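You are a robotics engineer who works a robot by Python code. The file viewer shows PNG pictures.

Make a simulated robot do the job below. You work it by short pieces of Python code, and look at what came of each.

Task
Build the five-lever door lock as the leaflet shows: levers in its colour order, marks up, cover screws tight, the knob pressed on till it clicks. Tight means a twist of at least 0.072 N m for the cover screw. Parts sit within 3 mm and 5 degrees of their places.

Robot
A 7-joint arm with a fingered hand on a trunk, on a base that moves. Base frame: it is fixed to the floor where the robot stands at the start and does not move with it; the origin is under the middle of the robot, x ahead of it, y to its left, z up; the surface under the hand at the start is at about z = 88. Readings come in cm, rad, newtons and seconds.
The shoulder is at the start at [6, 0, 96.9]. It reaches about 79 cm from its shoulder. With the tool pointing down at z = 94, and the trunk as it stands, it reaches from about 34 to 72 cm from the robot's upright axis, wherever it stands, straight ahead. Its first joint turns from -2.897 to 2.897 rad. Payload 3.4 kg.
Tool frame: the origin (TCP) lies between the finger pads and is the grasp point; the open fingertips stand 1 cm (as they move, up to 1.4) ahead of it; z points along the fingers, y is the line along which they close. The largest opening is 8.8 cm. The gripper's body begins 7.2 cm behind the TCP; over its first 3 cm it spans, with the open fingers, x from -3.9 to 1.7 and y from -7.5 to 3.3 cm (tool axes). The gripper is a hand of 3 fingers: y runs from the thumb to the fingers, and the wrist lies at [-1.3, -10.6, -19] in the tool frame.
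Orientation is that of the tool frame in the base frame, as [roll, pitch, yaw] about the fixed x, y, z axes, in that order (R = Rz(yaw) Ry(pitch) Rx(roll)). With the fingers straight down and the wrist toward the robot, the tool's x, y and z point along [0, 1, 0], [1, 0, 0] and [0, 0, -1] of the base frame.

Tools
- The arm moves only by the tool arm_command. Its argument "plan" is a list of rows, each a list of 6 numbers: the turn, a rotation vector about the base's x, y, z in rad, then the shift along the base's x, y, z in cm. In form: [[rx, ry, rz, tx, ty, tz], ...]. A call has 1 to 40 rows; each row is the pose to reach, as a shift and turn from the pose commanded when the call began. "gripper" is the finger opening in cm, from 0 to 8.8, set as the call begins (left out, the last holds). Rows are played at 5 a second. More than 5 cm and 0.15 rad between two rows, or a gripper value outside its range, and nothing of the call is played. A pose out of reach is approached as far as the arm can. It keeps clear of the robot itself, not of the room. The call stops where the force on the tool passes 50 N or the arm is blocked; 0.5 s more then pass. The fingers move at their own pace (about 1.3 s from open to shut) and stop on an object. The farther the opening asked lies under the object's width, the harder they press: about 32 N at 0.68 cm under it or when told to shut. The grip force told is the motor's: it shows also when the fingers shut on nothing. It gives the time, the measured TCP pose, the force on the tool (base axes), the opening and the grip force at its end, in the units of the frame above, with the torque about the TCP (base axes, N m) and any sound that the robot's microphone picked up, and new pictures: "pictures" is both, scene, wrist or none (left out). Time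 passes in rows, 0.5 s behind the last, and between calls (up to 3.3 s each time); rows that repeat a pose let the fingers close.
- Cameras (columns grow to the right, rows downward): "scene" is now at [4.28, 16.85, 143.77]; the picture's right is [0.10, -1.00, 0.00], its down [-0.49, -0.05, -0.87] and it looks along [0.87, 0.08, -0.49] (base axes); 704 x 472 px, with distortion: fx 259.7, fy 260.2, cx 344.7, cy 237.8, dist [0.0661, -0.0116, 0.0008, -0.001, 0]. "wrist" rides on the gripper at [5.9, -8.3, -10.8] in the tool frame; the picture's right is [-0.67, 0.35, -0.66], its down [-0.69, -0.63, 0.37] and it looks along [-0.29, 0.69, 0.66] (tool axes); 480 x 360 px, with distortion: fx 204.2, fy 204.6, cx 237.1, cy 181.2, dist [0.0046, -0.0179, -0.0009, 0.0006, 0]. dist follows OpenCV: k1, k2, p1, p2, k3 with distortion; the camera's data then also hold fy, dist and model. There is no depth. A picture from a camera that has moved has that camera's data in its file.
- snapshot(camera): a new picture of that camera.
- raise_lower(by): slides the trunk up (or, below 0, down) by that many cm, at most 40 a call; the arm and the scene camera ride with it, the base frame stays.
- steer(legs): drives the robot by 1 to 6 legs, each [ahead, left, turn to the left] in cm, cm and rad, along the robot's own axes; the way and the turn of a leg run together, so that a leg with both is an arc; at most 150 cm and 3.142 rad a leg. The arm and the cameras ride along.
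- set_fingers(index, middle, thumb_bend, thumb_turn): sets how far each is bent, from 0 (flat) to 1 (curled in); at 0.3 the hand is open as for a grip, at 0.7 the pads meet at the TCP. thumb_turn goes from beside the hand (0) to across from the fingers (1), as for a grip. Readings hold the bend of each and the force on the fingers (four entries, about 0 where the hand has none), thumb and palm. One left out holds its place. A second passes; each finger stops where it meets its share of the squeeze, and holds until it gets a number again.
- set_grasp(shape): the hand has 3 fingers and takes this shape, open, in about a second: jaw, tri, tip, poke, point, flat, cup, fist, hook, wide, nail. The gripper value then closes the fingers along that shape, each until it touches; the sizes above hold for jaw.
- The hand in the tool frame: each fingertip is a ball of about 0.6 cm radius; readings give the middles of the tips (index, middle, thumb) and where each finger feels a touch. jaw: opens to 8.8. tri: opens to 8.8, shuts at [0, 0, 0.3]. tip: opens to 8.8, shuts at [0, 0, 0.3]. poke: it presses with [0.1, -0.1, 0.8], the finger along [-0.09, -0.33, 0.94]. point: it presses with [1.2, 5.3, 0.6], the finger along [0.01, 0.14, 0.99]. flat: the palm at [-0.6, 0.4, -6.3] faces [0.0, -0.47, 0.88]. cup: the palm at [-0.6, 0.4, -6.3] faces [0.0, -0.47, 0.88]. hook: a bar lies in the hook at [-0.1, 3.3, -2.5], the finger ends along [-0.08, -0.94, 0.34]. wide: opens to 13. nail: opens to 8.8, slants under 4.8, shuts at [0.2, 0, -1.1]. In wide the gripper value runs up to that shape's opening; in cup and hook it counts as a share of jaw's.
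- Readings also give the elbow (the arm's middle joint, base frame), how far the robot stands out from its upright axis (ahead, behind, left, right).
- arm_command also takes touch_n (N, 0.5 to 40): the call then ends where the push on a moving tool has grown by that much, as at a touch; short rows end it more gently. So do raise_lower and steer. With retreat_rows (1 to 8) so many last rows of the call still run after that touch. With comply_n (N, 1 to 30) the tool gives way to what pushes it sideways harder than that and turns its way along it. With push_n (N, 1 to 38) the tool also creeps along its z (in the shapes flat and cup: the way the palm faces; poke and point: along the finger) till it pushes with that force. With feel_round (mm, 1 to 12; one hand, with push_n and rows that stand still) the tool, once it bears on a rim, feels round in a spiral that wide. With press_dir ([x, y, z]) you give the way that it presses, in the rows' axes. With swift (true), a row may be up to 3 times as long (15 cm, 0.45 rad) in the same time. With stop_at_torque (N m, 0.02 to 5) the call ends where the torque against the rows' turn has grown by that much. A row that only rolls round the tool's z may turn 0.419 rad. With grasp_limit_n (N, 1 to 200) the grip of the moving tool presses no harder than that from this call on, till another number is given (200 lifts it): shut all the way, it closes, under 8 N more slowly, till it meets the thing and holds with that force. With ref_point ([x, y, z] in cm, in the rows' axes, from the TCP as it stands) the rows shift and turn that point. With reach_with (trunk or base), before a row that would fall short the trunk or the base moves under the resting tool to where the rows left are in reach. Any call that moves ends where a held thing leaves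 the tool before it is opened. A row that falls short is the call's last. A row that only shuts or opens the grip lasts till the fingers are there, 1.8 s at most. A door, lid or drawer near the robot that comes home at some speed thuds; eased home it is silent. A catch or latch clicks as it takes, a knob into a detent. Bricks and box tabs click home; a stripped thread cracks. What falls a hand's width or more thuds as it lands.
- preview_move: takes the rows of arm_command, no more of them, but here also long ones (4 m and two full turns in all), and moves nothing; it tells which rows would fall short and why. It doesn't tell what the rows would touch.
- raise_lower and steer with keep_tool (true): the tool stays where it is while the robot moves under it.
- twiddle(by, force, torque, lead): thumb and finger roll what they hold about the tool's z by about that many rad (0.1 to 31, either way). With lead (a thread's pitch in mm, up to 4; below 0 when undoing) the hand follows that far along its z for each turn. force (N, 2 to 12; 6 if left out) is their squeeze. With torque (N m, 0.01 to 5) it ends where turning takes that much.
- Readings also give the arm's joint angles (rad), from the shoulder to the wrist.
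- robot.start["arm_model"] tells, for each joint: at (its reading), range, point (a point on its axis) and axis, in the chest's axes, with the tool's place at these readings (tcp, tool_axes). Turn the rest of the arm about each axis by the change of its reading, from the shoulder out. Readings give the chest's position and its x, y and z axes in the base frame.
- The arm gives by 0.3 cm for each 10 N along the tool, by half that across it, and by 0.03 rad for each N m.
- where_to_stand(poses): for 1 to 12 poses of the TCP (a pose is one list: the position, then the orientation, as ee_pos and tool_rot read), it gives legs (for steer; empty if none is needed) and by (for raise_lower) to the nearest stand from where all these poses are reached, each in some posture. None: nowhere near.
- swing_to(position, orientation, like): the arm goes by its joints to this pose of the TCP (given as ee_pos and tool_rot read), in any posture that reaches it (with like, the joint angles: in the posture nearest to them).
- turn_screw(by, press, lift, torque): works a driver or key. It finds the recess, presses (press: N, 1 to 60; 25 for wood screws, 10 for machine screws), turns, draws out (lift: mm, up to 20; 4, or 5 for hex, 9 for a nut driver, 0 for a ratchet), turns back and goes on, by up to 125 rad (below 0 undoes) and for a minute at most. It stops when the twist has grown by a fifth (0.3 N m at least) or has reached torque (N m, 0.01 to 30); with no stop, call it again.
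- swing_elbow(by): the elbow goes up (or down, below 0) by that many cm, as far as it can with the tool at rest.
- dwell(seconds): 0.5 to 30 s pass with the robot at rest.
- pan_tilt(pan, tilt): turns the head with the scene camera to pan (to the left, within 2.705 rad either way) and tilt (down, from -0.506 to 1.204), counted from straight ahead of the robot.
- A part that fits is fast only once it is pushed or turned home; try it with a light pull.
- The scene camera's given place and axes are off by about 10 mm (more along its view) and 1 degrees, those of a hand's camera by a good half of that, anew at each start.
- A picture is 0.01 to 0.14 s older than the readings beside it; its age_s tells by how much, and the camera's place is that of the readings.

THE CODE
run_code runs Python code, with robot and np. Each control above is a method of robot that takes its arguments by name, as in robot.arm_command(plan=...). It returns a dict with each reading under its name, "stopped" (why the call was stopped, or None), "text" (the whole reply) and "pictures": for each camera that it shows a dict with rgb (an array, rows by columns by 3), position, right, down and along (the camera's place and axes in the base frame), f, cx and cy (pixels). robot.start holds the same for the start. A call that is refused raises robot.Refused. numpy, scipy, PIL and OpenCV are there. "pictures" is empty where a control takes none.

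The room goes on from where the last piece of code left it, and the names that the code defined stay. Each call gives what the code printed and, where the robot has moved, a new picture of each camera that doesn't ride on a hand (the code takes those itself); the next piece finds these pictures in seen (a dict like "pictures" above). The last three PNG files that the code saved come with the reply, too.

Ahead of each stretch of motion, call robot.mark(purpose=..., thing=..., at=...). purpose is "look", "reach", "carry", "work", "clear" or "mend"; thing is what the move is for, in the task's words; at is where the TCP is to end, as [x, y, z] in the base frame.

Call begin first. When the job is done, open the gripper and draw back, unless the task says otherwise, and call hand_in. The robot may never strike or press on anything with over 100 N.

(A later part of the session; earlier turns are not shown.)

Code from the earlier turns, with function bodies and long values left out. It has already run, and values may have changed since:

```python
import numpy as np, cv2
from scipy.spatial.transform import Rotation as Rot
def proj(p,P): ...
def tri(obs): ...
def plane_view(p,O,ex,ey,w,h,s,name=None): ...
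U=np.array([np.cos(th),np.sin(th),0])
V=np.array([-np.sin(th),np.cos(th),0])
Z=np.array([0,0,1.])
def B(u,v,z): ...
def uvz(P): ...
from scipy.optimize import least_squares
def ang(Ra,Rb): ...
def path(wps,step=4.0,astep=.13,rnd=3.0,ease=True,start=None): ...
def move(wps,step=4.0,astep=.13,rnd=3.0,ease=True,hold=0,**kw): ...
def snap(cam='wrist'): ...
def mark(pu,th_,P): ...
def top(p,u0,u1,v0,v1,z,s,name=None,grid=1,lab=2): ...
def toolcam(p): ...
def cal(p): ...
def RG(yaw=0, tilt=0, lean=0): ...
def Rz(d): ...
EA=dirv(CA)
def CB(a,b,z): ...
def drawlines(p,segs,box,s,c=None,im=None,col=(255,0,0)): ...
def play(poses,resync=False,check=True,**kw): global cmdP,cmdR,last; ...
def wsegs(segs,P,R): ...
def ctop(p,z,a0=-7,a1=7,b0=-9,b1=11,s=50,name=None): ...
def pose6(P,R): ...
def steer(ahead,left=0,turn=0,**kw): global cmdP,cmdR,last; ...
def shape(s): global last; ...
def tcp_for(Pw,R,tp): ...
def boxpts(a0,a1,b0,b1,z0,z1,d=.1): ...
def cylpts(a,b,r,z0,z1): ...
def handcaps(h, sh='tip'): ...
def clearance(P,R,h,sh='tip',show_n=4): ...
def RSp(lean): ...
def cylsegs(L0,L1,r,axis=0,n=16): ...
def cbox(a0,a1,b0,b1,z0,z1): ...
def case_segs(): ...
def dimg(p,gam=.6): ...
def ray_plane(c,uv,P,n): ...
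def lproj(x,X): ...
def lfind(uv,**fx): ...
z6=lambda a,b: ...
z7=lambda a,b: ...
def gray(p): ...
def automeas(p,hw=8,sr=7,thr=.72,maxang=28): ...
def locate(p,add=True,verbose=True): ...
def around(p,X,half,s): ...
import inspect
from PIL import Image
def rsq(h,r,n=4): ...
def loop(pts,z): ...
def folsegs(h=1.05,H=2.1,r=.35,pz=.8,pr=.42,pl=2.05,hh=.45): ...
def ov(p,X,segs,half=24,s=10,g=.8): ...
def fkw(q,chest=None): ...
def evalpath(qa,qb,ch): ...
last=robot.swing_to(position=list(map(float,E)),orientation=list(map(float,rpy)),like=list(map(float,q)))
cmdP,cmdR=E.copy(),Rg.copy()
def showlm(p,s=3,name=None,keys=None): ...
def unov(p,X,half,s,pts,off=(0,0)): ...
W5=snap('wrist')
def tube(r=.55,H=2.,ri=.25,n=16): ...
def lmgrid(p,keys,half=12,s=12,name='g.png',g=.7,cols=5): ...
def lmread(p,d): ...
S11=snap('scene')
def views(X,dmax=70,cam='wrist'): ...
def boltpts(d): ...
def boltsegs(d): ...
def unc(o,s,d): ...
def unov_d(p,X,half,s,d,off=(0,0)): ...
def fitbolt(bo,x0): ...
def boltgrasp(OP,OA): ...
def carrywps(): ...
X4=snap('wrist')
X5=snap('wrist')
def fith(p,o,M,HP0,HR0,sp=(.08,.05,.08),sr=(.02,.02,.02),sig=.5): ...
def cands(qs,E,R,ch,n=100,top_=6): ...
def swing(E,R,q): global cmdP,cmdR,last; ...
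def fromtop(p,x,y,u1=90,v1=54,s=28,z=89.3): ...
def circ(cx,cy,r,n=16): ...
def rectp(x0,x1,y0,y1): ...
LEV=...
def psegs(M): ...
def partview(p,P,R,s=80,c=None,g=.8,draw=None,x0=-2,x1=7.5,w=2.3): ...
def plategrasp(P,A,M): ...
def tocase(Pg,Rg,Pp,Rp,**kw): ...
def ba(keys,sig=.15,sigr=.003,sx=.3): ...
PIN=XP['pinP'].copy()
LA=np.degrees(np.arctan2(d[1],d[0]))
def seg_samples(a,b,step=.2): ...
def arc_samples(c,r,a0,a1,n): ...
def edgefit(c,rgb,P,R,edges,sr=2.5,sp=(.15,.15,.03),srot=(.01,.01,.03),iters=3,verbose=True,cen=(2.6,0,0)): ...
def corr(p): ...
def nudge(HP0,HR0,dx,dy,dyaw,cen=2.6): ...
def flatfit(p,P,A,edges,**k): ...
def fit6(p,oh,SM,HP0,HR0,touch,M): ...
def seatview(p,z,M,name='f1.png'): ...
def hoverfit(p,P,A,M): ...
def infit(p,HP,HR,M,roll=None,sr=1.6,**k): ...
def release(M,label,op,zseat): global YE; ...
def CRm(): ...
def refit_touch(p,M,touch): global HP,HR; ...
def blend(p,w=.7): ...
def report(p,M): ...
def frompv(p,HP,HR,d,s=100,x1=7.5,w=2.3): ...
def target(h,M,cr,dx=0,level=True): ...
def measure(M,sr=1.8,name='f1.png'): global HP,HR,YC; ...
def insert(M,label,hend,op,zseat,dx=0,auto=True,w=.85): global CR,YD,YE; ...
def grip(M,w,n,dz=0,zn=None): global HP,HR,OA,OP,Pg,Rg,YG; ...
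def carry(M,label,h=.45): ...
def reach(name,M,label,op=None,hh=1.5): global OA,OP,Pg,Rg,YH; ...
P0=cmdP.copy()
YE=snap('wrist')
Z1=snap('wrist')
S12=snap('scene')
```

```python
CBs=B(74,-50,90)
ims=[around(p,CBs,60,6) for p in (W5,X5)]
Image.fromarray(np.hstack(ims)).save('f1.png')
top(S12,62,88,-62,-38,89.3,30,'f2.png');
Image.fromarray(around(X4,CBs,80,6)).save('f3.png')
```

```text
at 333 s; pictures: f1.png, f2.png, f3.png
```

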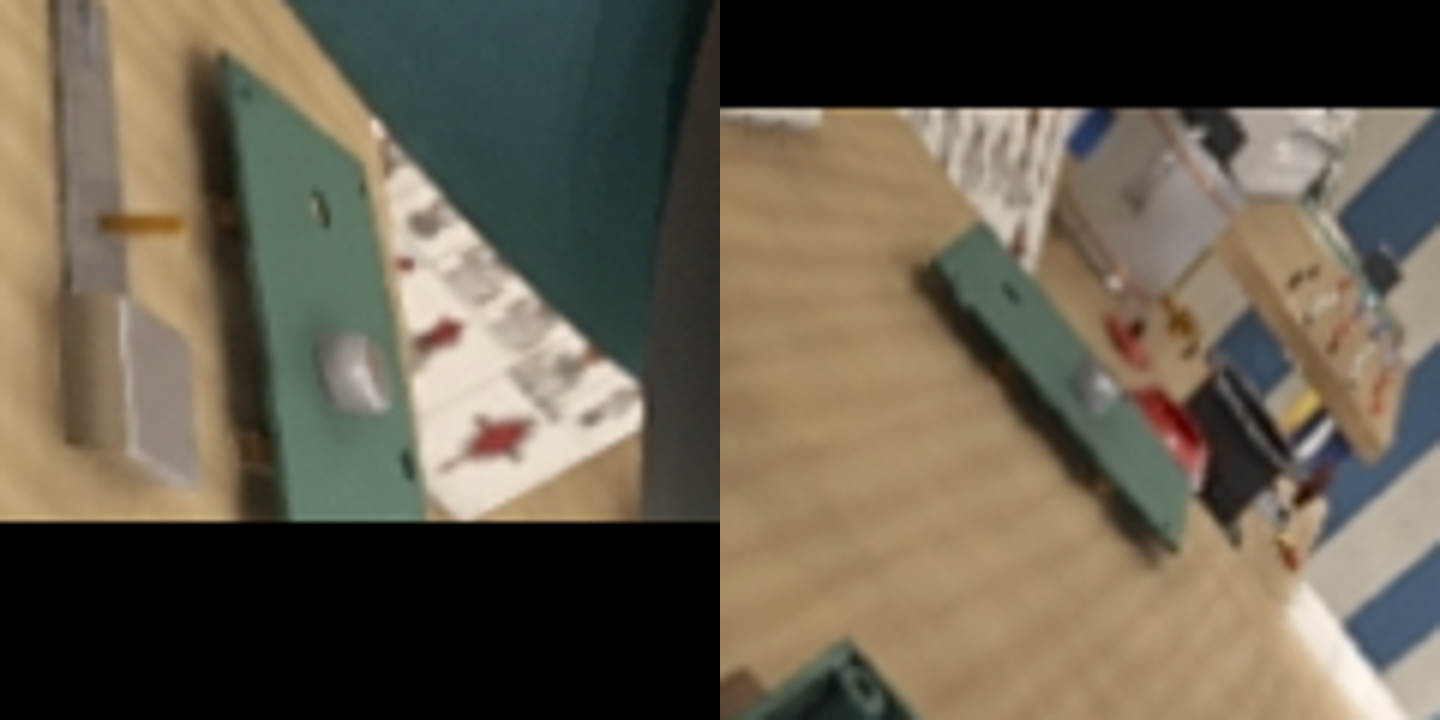

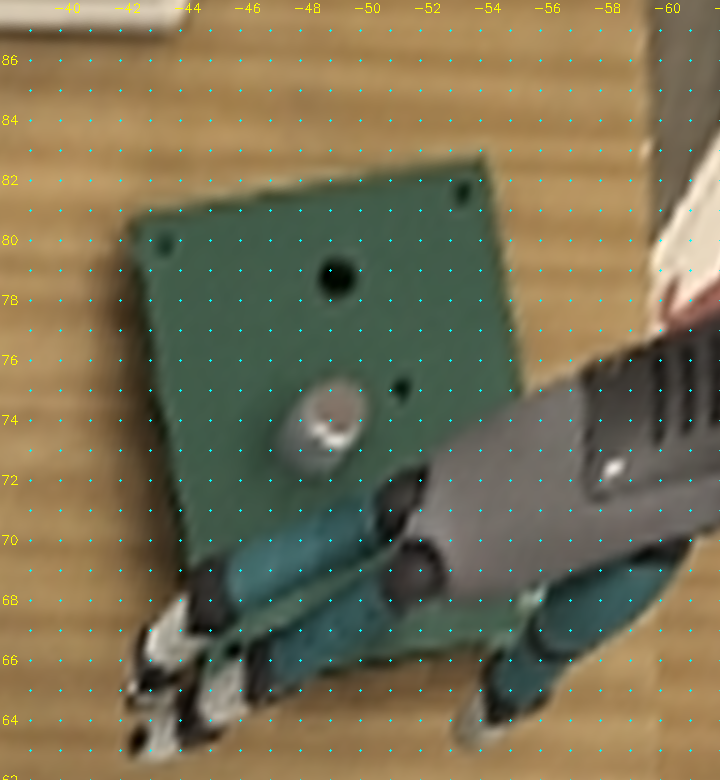

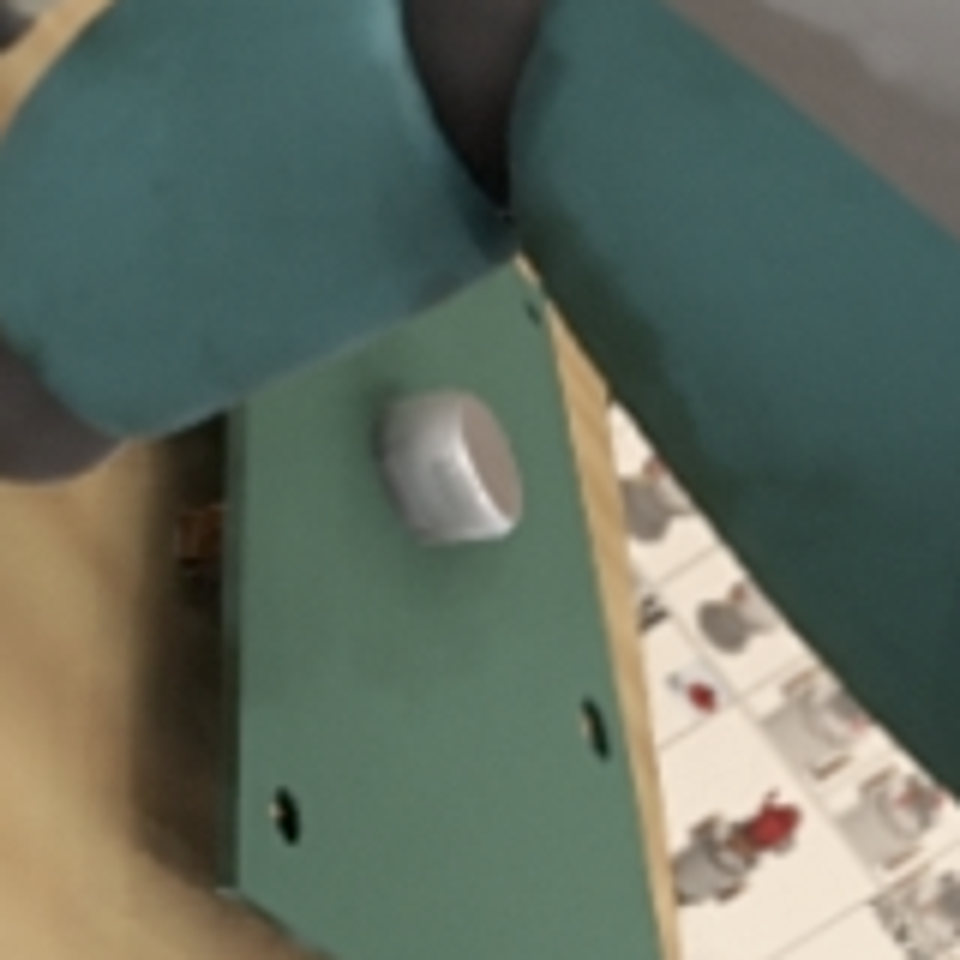

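```python
bt=unov(X4,CBs,80,6,[(490,463)])[0];bt2=unov(W5,CBs,60,6,[(372,372)])[0]
X=tri([(cal(X4),bt),(cal(S12),proj(cal(S12),B(88-403/30,-38-340/30,89.3)))]);print(X)
Rg=RG(76,0,3);E=B(73.3,-48.4,96)
mark('reach','cover',E-Z*5.7)
move([(E,Rg)],step=4,gripper=3.8)
Z2=snap('wrist');Z2['fix']=Z2['cmd']
Image.fromarray(dimg(Z2,.8)['rgb']).resize((1440,1080),Image.BICUBIC).save('a_wrist.png');print(last['joint angles'])
```

```text
(array([ 80.415, -34.871,  90.865]), [array([-0.1, -1.6]), array([0.4, 0.4])])
t 335.0 uvz [ 73.256 -48.416  96.19 ] rot [ 1.9 -2.8 75.9] F [0.4 0.  0.2] M [-0.01  0.    0.01] w 3.87 g 0.0 ff [0.1, 0.0, 0.0, 0.0, 0.1, 0.0]
   ee-cmd [-0.044 -0.016  0.19 ]
[0.881, 0.995, 0.37, 0.862, 0.332, 1.606, -1.998]
at 335 s; pictures: scene, a_wrist.png
```

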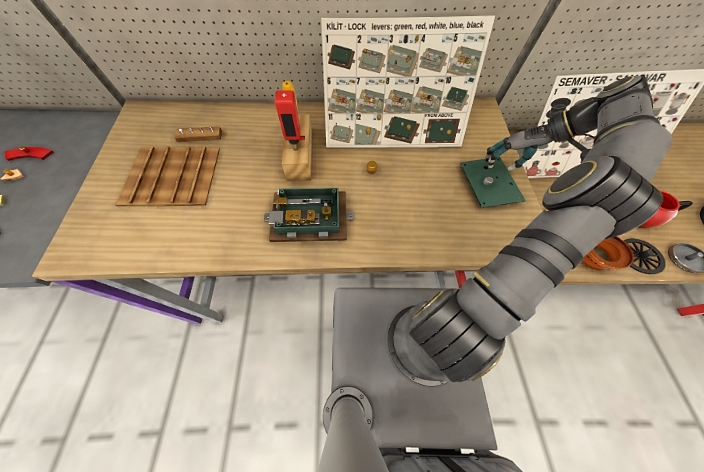

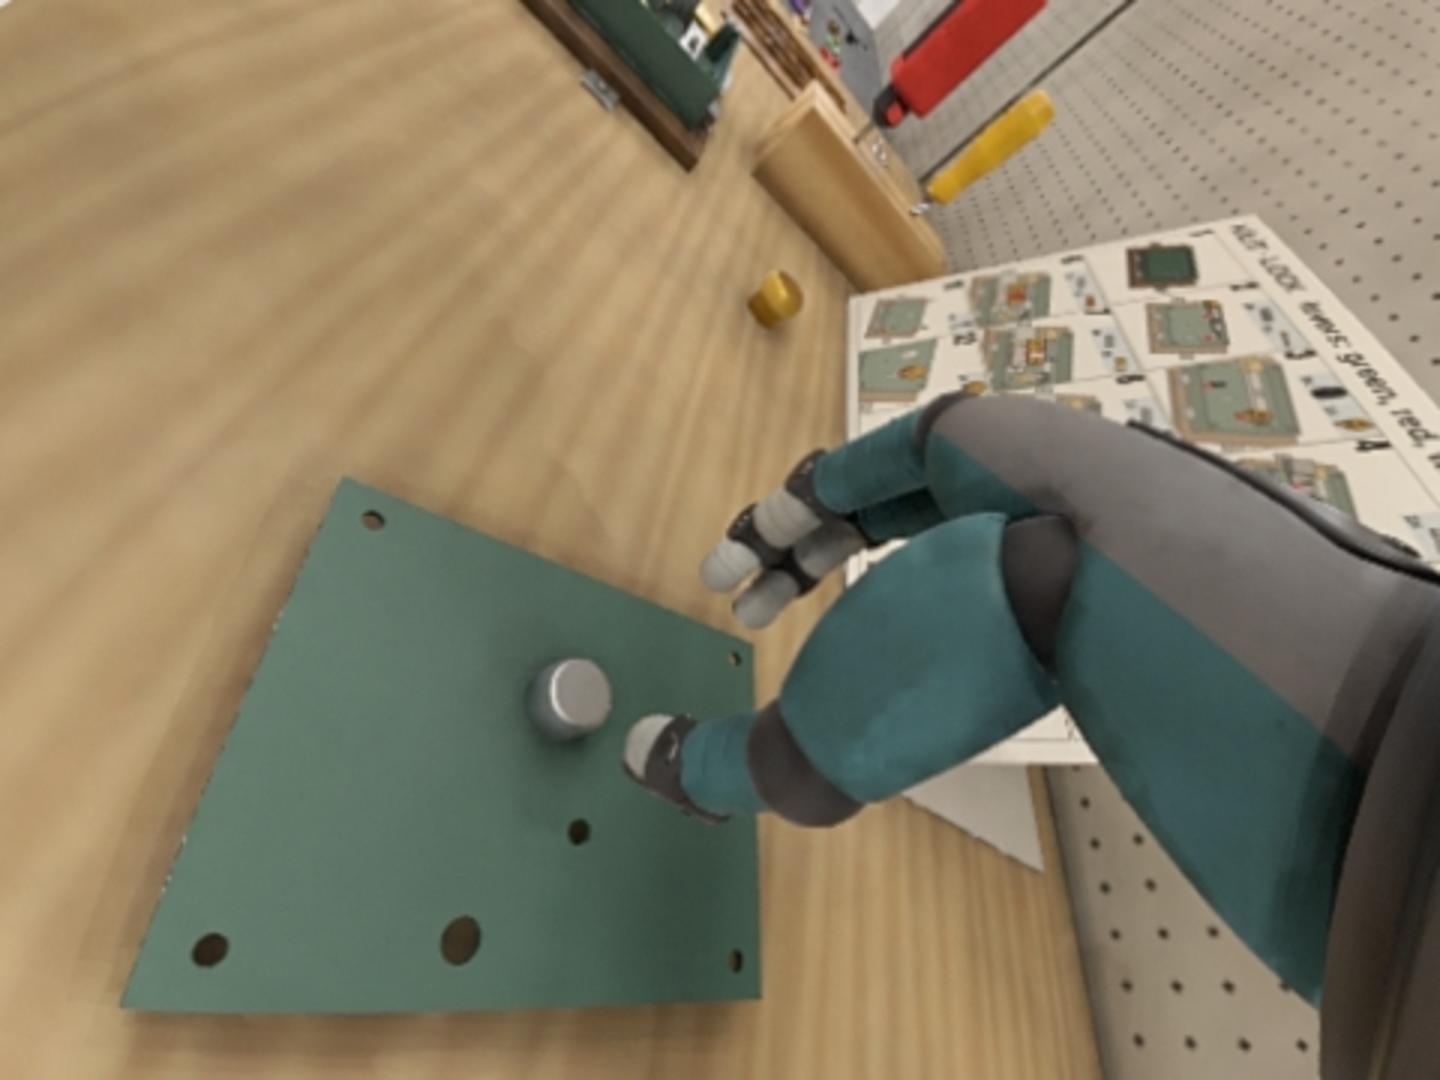

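```python
CM=dict(BL=(5.07,6.88,0),BR=(5.07,-6.885,0),FR=(-4.92,-6.885,0),FL=(-4.92,6.88,0),pP=(-1.95,-.81,0),pB=(-4.56,1.98,0))
def darkcen(p,uv,r=7):
    g=p['rgb'].astype(float);x,y=int(round(uv[0])),int(round(uv[1]));w=g[y-r:y+r+1,x-r:x+r+1];G=w[...,1]-.5*w[...,0]
    bg=np.median(np.r_[G[0],G[-1],G[:,0],G[:,-1]]);m=np.clip((bg-G)/(bg-G.min()),0,1);m=np.clip((m-.2)/.45,0,1)
    yy,xx=np.mgrid[-r:r+1,-r:r+1];return np.array([x+(m*xx).sum()/m.sum(),y+(m*yy).sum()/m.sum()])
o={k:(np.array(v)+.5)/3-.5 for k,v in dict(BL=(373,520),FL=(210,950),BR=(734,659),FR=(736,961),pP=(579,831),pB=(460,940)).items()}
o2={k:darkcen(Z2,v,dict(BR=4,FR=5,pB=11,FL=9).get(k,7)) for k,v in o.items()};print({k:np.round(o2[k]-o[k],1) for k in o})
def fitcover(c,o,P0,R0,sr=(.003,.003,.1),sp=(1,1,1)):
    def f(x):
        R=R0@Rot.from_rotvec(x[3:]).as_matrix();return np.r_[np.concatenate([(proj(c,P0+x[:3]+R@np.array(CM[k]))-o[k])/.3 for k in o]),x[:3]/sp,x[3:]/sr]
    s=least_squares(f,np.zeros(6));print({k:np.round(e*.3,1).tolist() for k,e in zip(o,s.fun[:-6].reshape(-1,2))},np.round(s.x[:3],2),np.round(np.degrees(s.x[3:]),2));return P0+s.x[:3],R0@Rot.from_rotvec(s.x[3:]).as_matrix()
CP,CRo=fitcover(cal(Z2),o2,B(73.5,-49.5,89.3),Rz(98))
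CAng=np.degrees(np.arctan2(CRo[:,0]@V,CRo[:,0]@U));print(uvz(CP),CAng)
loc=lambda uv,z=0:np.round(CRo.T@(ray_plane(cal(Z2),(np.array(uv)+.5)/3-.5,CP+Z*z,Z)-CP),2)
print([loc(c) for c in ((344,476),(121,1008),(761,997),(752,644))])
for z in (1.2,1.4,1.6): print(z,loc((582,693),z))
im=plane_view(cal(Z2),CP+CRo@np.array([6.5,8.5,0]),-CRo[:,1],-CRo[:,0],17,13,70);Image.fromarray(im).save('f1.png')
Image.fromarray(around(Z2,CP+CRo@np.array([1.2,0,.7]),26,16)).save('f2.png')
```

```text
{'BL': array([ 0.1, -0.1]), 'FL': array([-0.1, -0. ]), 'BR': array([ 0.7, -0.3]), 'FR': array([-0.1, -0.1]), 'pP': array([-0.1,  0.3]), 'pB': array([0.1, 0.1])}
{'BL': [-0.1, 0.0], 'FL': [-0.2, -0.1], 'BR': [-0.2, 0.1], 'FR': [0.0, 0.0], 'pP': [0.2, 0.3], 'pB': [0.3, -0.3]} [ 0.2  -0.02  0.14] [-0.01 -0.1   1.43]
[ 73.695 -49.557  89.436] 99.42959339412334
[array([ 6.03,  7.93, -0.01]), array([-5.91,  7.93,  0.01]), array([-5.86, -7.95,  0.01]), array([ 5.98, -7.84, -0.01])]
1.2 [1.5  0.38 1.2 ]
1.4 [1.43 0.49 1.4 ]
1.6 [1.35 0.6  1.6 ]
at 335 s; pictures: f1.png, f2.png
```

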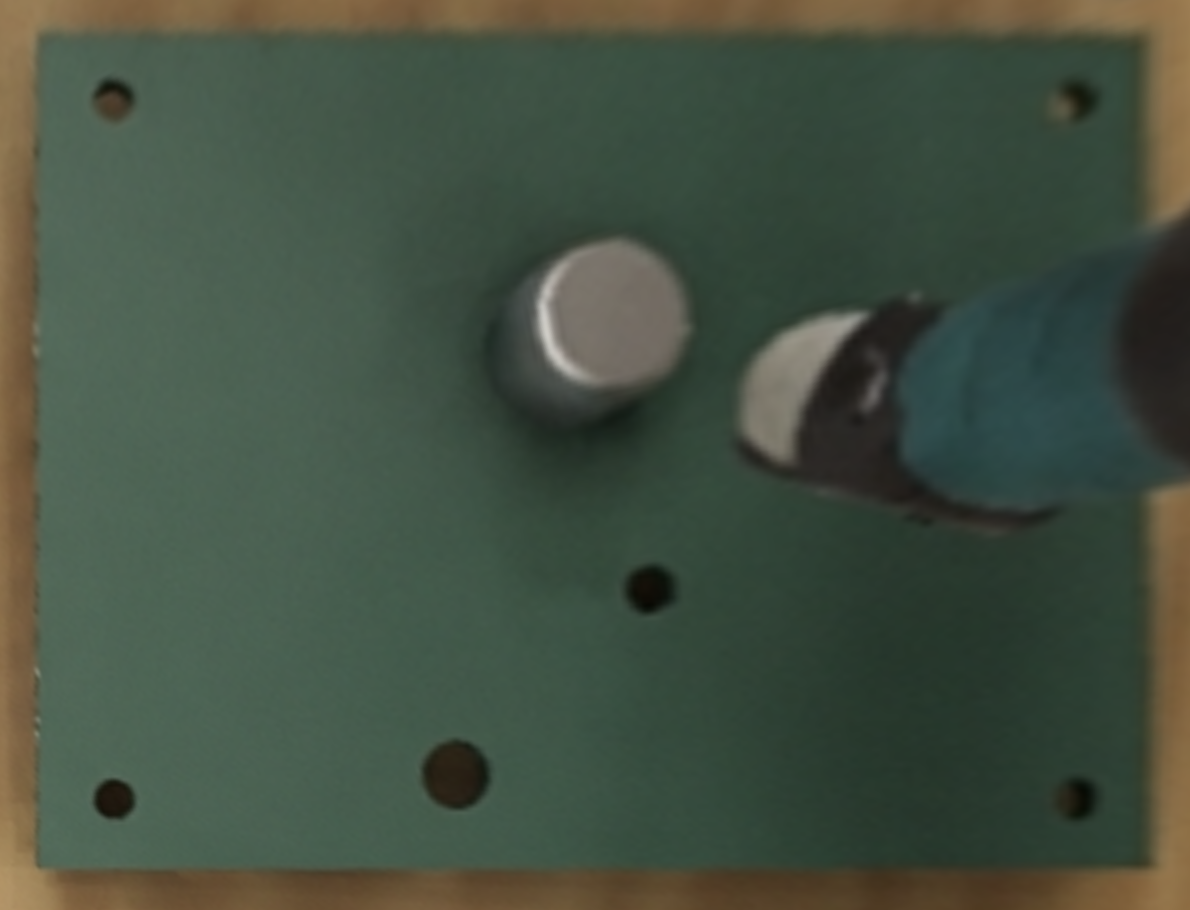

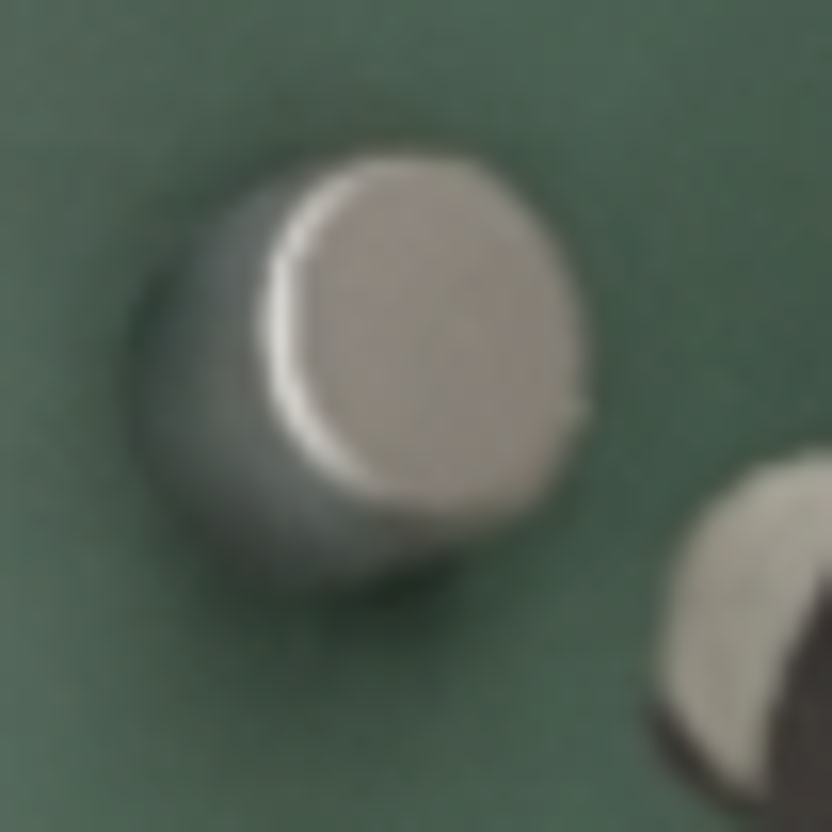

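```python
BO=CP+CRo@np.array([1.42,.48,0])
Rg=RG(80,0,2);Pg=BO+Z*.8-Rg@np.array([-.17,.06,.28])
mark('reach','cover',Pg)
r=move([(Pg+Z*2,Rg),(Pg+Z*.25,Rg)],step=2,gripper=3.4)
Z3=snap('wrist');Z3['fix']=Z3['cmd']
def covseg(): 
    s=loop(rectp(-5.9,6.03,-7.92,7.92),0)
    for k,r in dict(BL=.28,BR=.28,FR=.28,FL=.28,pP=.34,pB=.47).items(): s+=loop(circ(CM[k][0],CM[k][1],r,12),0)
    return s+loop(circ(-.36,-4.81,.65),0)+loop(circ(1.42,.48,1.07),0)+loop(circ(1.42,.48,1.0),1.45)
CS=covseg()
Image.fromarray(drawlines(dimg(Z3,.7),wsegs(CS,CP,CRo),(90,110,330,350),4.5)).save('f1.png')
def covobs(p,c,P,R,keys):
    out={}
    for k in keys:
        X=P+R@np.array(CM[k]);uv=proj(c,X);d=np.linalg.norm(X-c['position'])
        out[k]=darkcen(p,darkcen(p,uv,int(205*dict(pB=.47,pP=.34).get(k,.28)/d+4)),int(205*dict(pB=.47,pP=.34).get(k,.28)/d+3))
    return out
o3=covobs(Z3,cal(Z3),CP,CRo,['BL','FL','pB'])
CP2,CR2=fitcover(cal(Z3),o3,CP,CRo,sp=(.2,.2,.2))
```

```text
t 336.3 uvz [ 72.885 -48.27   90.72 ] rot [ 1.5 -1.5 80. ] F [-1.1 -0.   0.2] M [-0.   -0.02  0.01] w 3.52 g 0.0 ff [0.0, 0.1, 0.1, 0.0, 0.1, 0.1]
   ee-cmd [ 0.076  0.004 -0.046]
{'BL': [0.1, 0.1], 'FL': [-0.1, 0.1], 'pB': [0.1, -0.2]} [-0.07 -0.04  0.05] [ 0.02 -0.01  0.  ]
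at 336 s; pictures: scene, f1.png
```

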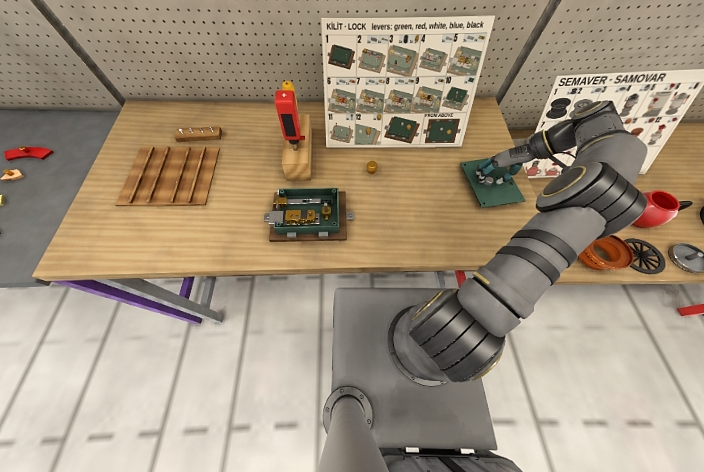

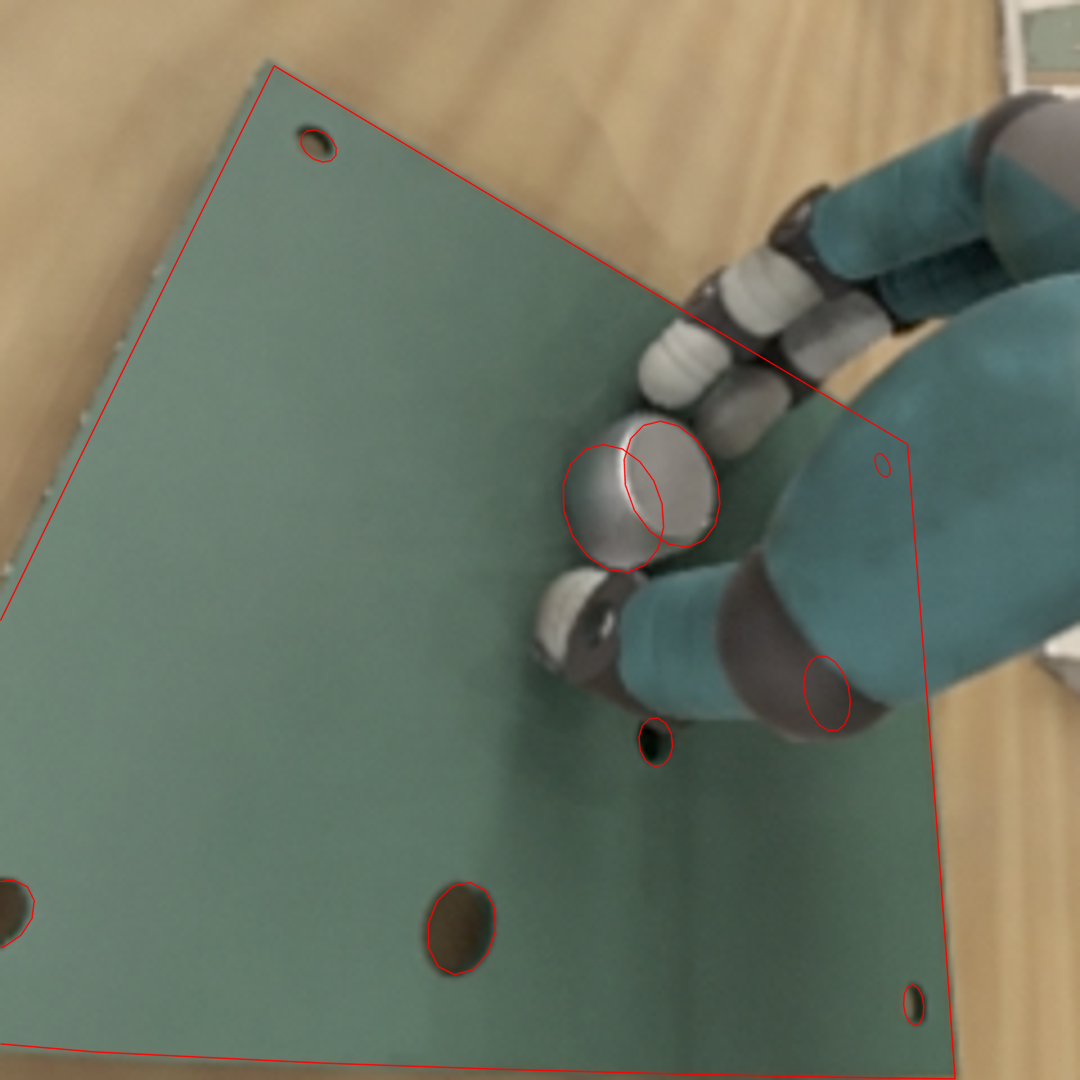

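```python
CP,CRo=CP2,CR2;BO=CP+CRo@np.array([1.42,.5,0]);Pg=BO+Z*.78-Rg@np.array([-.17,.06,.28])
play([(Pg,Rg)],touch_n=4)
play([(Pg,Rg)],gripper=0.8,grasp_limit_n=28)
print(last['fingertips'])
HR=Rg.T@CRo;HP=Rg.T@(CP-Pg)
Z4=snap('wrist');HP,HR=fitcover(toolcam(Z4),covobs(Z4,toolcam(Z4),HP,HR,['BL','FL','pB','FR']),HP,HR,sr=(.01,.01,.05),sp=(.2,.2,.2))
mark('carry','cover',CB(1.42,.5,94.2))
play([(Pg+Z*.4,Rg),(Pg+Z*1.2,Rg),(Pg+Z*2,Rg)])
Z5=snap('wrist')
Image.fromarray(drawlines(dimg(Z5,.7),wsegs(CS,HP,HR),(60,110,330,360),4.2,c=toolcam(Z5))).save('f1.png')
```

```text
t 337.1 uvz [ 72.787 -48.425  90.46 ] rot [ 1.5 -1.5 80. ] F [0.3 0.4 1.2] M [ 0.01 -0.01  0.02] w 3.51 g 0.1 ff [0.1, 0.1, 0.0, 0.1, 0.8, 0.1]
   > touch: [-, -, [0.3, -2.67, 0.95]]
   ee-cmd [ 0.073 -0.121 -0.087]
t 338.4 uvz [ 72.911 -48.467  90.45 ] rot [ 1.5 -1.5 80. ] F [-0.5  0.2  0.3] M [-0.01  0.01  0.02] w 1.75 g 19.7 ff [9.1, 6.0, 0.0, 0.0, 14.4, 0.0]
   > mean force: [-0.57, 0.2, 0.43]
   > touch: [[0.24, 1.03, 0.23], [-0.71, 1.12, 0.22], [-0.09, -0.84, 0.14]]
   ee-cmd [ 0.198 -0.163 -0.097]
[[0.5, 1.29, 0.16], [-1.05, 1.46, 0.18], [0.11, -1.3, 0.08]]
{'BL': [0.0, 0.1], 'FL': [-0.1, 0.1], 'pB': [0.2, -0.2], 'FR': [-0.1, 0.1]} [-0.12 -0.05 -0.12] [-0.33 -0.09  0.32]
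t 339.7 uvz [ 72.799 -48.356  92.66 ] rot [ 1.7 -1.6 80. ] F [ 0.5  0.5 -4.7] M [0.03 0.02 0.01] w 1.13 g 21.6 ff [16.6, 11.2, 0.0, 0.0, 22.7, 0.1]
   > touch: [[0.08, 0.87, 0.29], [-0.86, 1.0, 0.38], [-0.14, -1.03, 0.19]]
   ee-cmd [ 0.085 -0.052  0.113]
at 340 s; pictures: scene, f1.png
```

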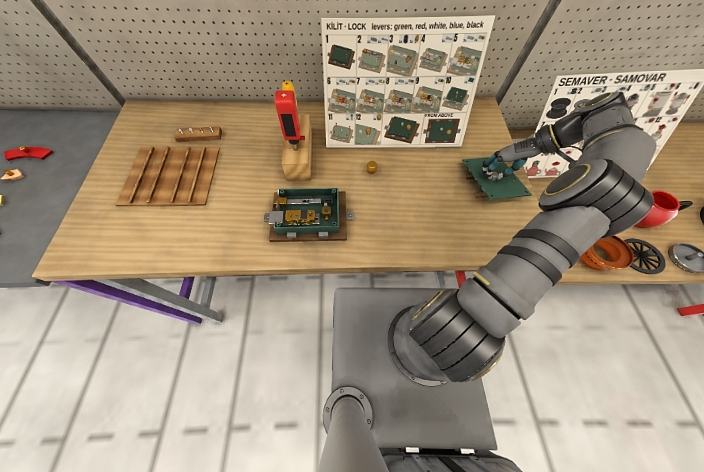

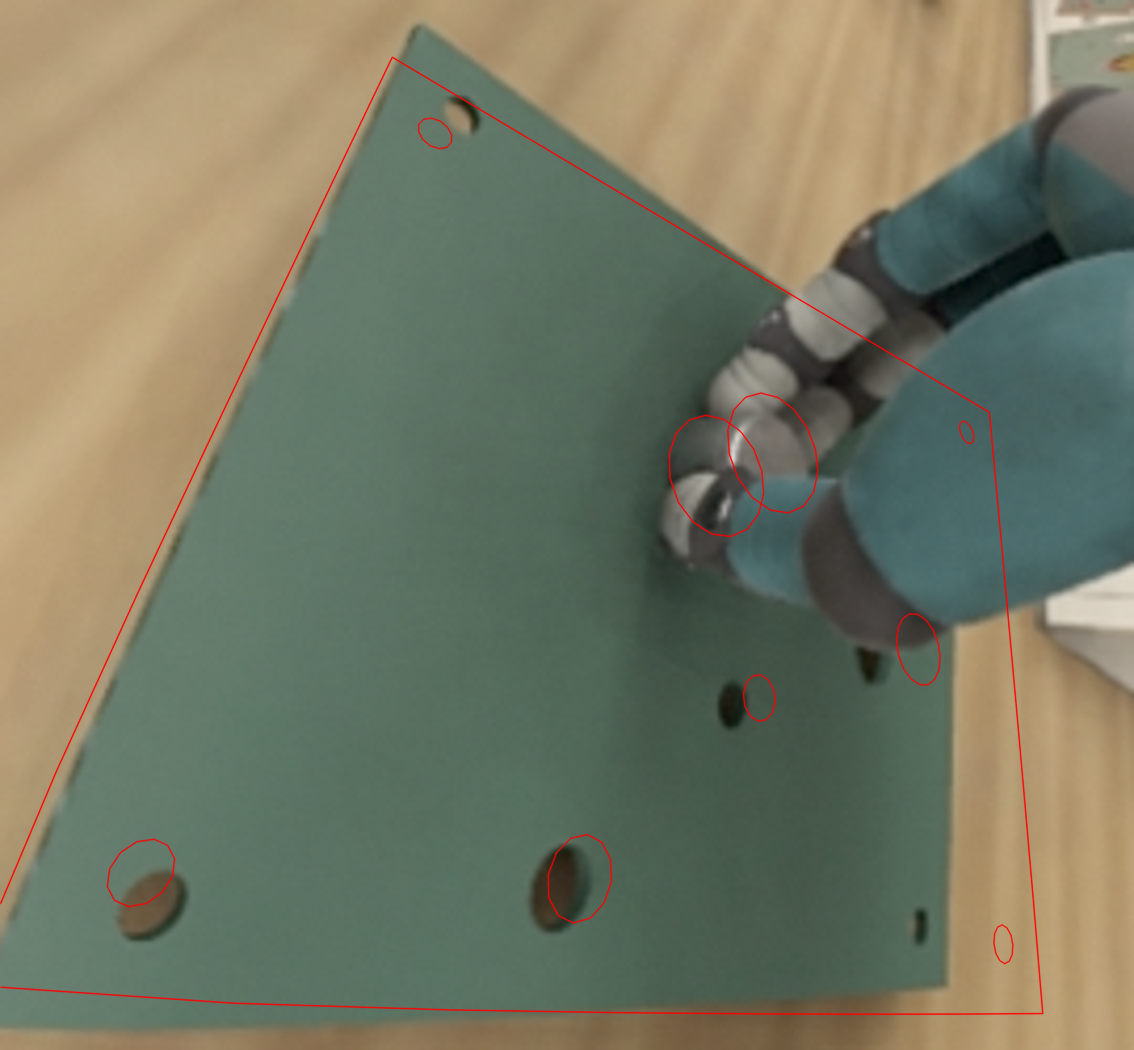

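```python
o5=unc((60,110),4.2,dict(BL=(462,116),FL=(152,905),pB=(560,889),pP=(731,705),FR=(918,927)))
HP0,HR0=HP.copy(),HR.copy()
HP,HR=fitcover(toolcam(Z5),o5,HP,HR,sr=(.5,.5,.5),sp=(1,1,1))
Rw=cmdR@HR;print('a-axis up %.1f  b-axis up %.1f'%(np.degrees(np.arcsin(Rw[2,0])),np.degrees(np.arcsin(Rw[2,1]))))
for c in ((-5.9,-7.9),(-5.9,7.9),(6,7.9),(6,-7.9)): print(c,uvz(cmdP+cmdR@(HP+HR@np.array([c[0],c[1],-.3]))))
print('boss base in tool',HP+HR@np.array([1.42,.5,0]),'was',HP0+HR0@np.array([1.42,.5,0]))
print(last['text'])
print('touch in cover frame',[np.round(HR.T@(np.array(t)-HP)-[1.42,.5,0],2) for t in last['touch']])
print('tips in cover frame',[np.round(HR.T@(np.array(t)-HP)-[1.42,.5,0],2) for t in last['fingertips']])
```

```text
{'BL': [-0.0, -0.1], 'FL': [-0.1, 0.1], 'pB': [0.1, -0.4], 'pP': [-0.1, 0.4], 'FR': [0.0, -0.0]} [-0.1  -0.08  0.48] [ 8.11 -5.95  1.14]
a-axis up 6.2  b-axis up 7.7
(-5.9, -7.9) [ 82.515 -53.947  89.132]
(-5.9, 7.9) [ 67.164 -57.029  91.252]
(6, 7.9) [ 65.006 -45.397  92.538]
(6, -7.9) [ 80.357 -42.315  90.419]
boss base in tool [-0.379 -0.128  1.197] was [-0.281 -0.027  0.94 ]
time_s: 339.7
ee_pos: [80.09, -34.98, 92.66]
tool_rot: [3.105, -0.004, 3.142]
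ft_force: [0.4, 0.6, -4.7]
wrist_torque: [0.03, 0.03, 0.01]
width: 1.13
grip_force: 21.6
shape: jaw
bend: [0.66, 0.63, 0.63, 1.0]
finger forces: [16.6, 11.2, 0.0, 0.0, 22.7, 0.1]
fingertips: [[0.19, 1.12, 0.28], [-1.13, 1.25, 0.43], [0.01, -1.33, 0.21]]
touch: [[0.08, 0.87, 0.29], [-0.86, 1.0, 0.38], [-0.14, -1.03, 0.19]]
joint angles: [0.874, 1.037, 0.363, 0.894, 0.29, 1.573, -2.079]
elbow: [53.94, -33.09, 117.82]
joints allow a turn about the tool's z of: [4.363, -0.349]
trunk travel left (down, up): [-54.6, 4.4]
robot x, y, heading: [28.63, -19.14, 0.165]
stands out: [53.1, 27.8, 26.5, 41.4]
chest position: [28.75, -19.38, 107.22]
chest axes: [[0.986, 0.1665, -0.0001], [-0.1665, 0.986, 0.0003], [0.0002, -0.0003, 1.0]]
head pan, tilt: [0.002, 1.1]
touch in cover frame [array([1.16, 0.2 , 0.8 ]), array([ 0.95, -0.73,  0.86]), array([-0.68,  0.69,  0.97])]
tips in cover frame [array([1.43, 0.22, 0.79]), array([ 1.08, -1.07,  0.85]), array([-0.91,  0.93,  0.93])]
at 340 s; pictures: none, as the robot has not moved
```

```python
def leveled(A=None):
    Rw=cmdR@HR;x=Rw[:,0];a=np.degrees(np.arctan2(x@V,x@U)) if A is None else A
    return Rz(a)@HR.T
R1=leveled();P1=cmdP.copy()
ps=path([(P1+Z*.3,R1)],step=1,astep=.07,ease=False)
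play(ps,gripper=0.2,grasp_limit_n=32)
Z6=snap('wrist')
def covmeas(p,keys=('BL','FL','pB','pP','FR'),big=False):
    global HP,HR
    c=toolcam(p);HPo,HRo=HP.copy(),HR.copy()
    for it in range(2):
        o={}
        for k in keys:
            X=HP+HR@np.array(CM[k]);uv=proj(c,X);d=np.linalg.norm(X-c['position']);r=205*dict(pB=.47,pP=.34).get(k,.28)/d
            if not(20<uv[0]<460 and 16<uv[1]<344): continue
            o[k]=darkcen(p,darkcen(p,uv,int(r+(8 if it==0 else 4))),int(r+3))
        HP,HR=fitcover(c,o,HP,HR,sr=(.2,.2,.2),sp=(.5,.5,.5))
    Rw=(p['fix'][1] if 'fix' in p else cmdR)@HR;print('a-axis up %.1f  b-axis up %.1f'%(np.degrees(np.arcsin(Rw[2,0])),np.degrees(np.arcsin(Rw[2,1]))),'turned in hand by %.1f'%np.degrees(ang(HR,HRo)))
    print('touch in cover frame',[np.round(HR.T@(np.array(t)-HP)-[1.42,.5,0],2) for t in last['touch'] if t])
    Image.fromarray(drawlines(dimg(p,.7),wsegs(CS,HP,HR),(60,110,330,360),4,c=c)).save('f1.png')
covmeas(Z6)
```

```text
t 340.8 uvz [ 72.808 -48.246  92.95 ] rot [-8.7 -5.6 79.8] F [-0.2 -1.3 -4.6] M [0.09 0.04 0.  ] w 1.03 g 32.0 ff [19.2, 15.6, 0.0, 0.0, 28.3, 0.0]
   > touch: [[0.36, 0.74, 0.48], [-0.67, 1.14, 0.38], [-0.31, -0.98, 0.21]]
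   ee-cmd [0.095 0.058 0.103]
{'BL': [-1.3, -4.9], 'FL': [5.9, 1.9], 'pB': [-8.2, -3.3], 'pP': [-5.4, 3.8], 'FR': [7.2, 2.0]} [ 0.39 -0.22 -0.07] [ 3.34 15.23 -1.08]
{'BL': [-1.5, -4.0], 'FL': [4.5, 1.4], 'pB': [-6.3, -3.1], 'pP': [-3.2, 3.9], 'FR': [5.1, 1.5]} [-0.02 -0.01 -0.16] [-1.19  1.21 -0.64]
a-axis up -16.5  b-axis up 1.8 turned in hand by 16.7
touch in cover frame [array([0.95, 0.12, 1.1 ]), array([ 0.93, -0.95,  1.4 ]), array([-0.91,  0.11,  0.98])]
at 341 s; pictures: scene, f1.png
```

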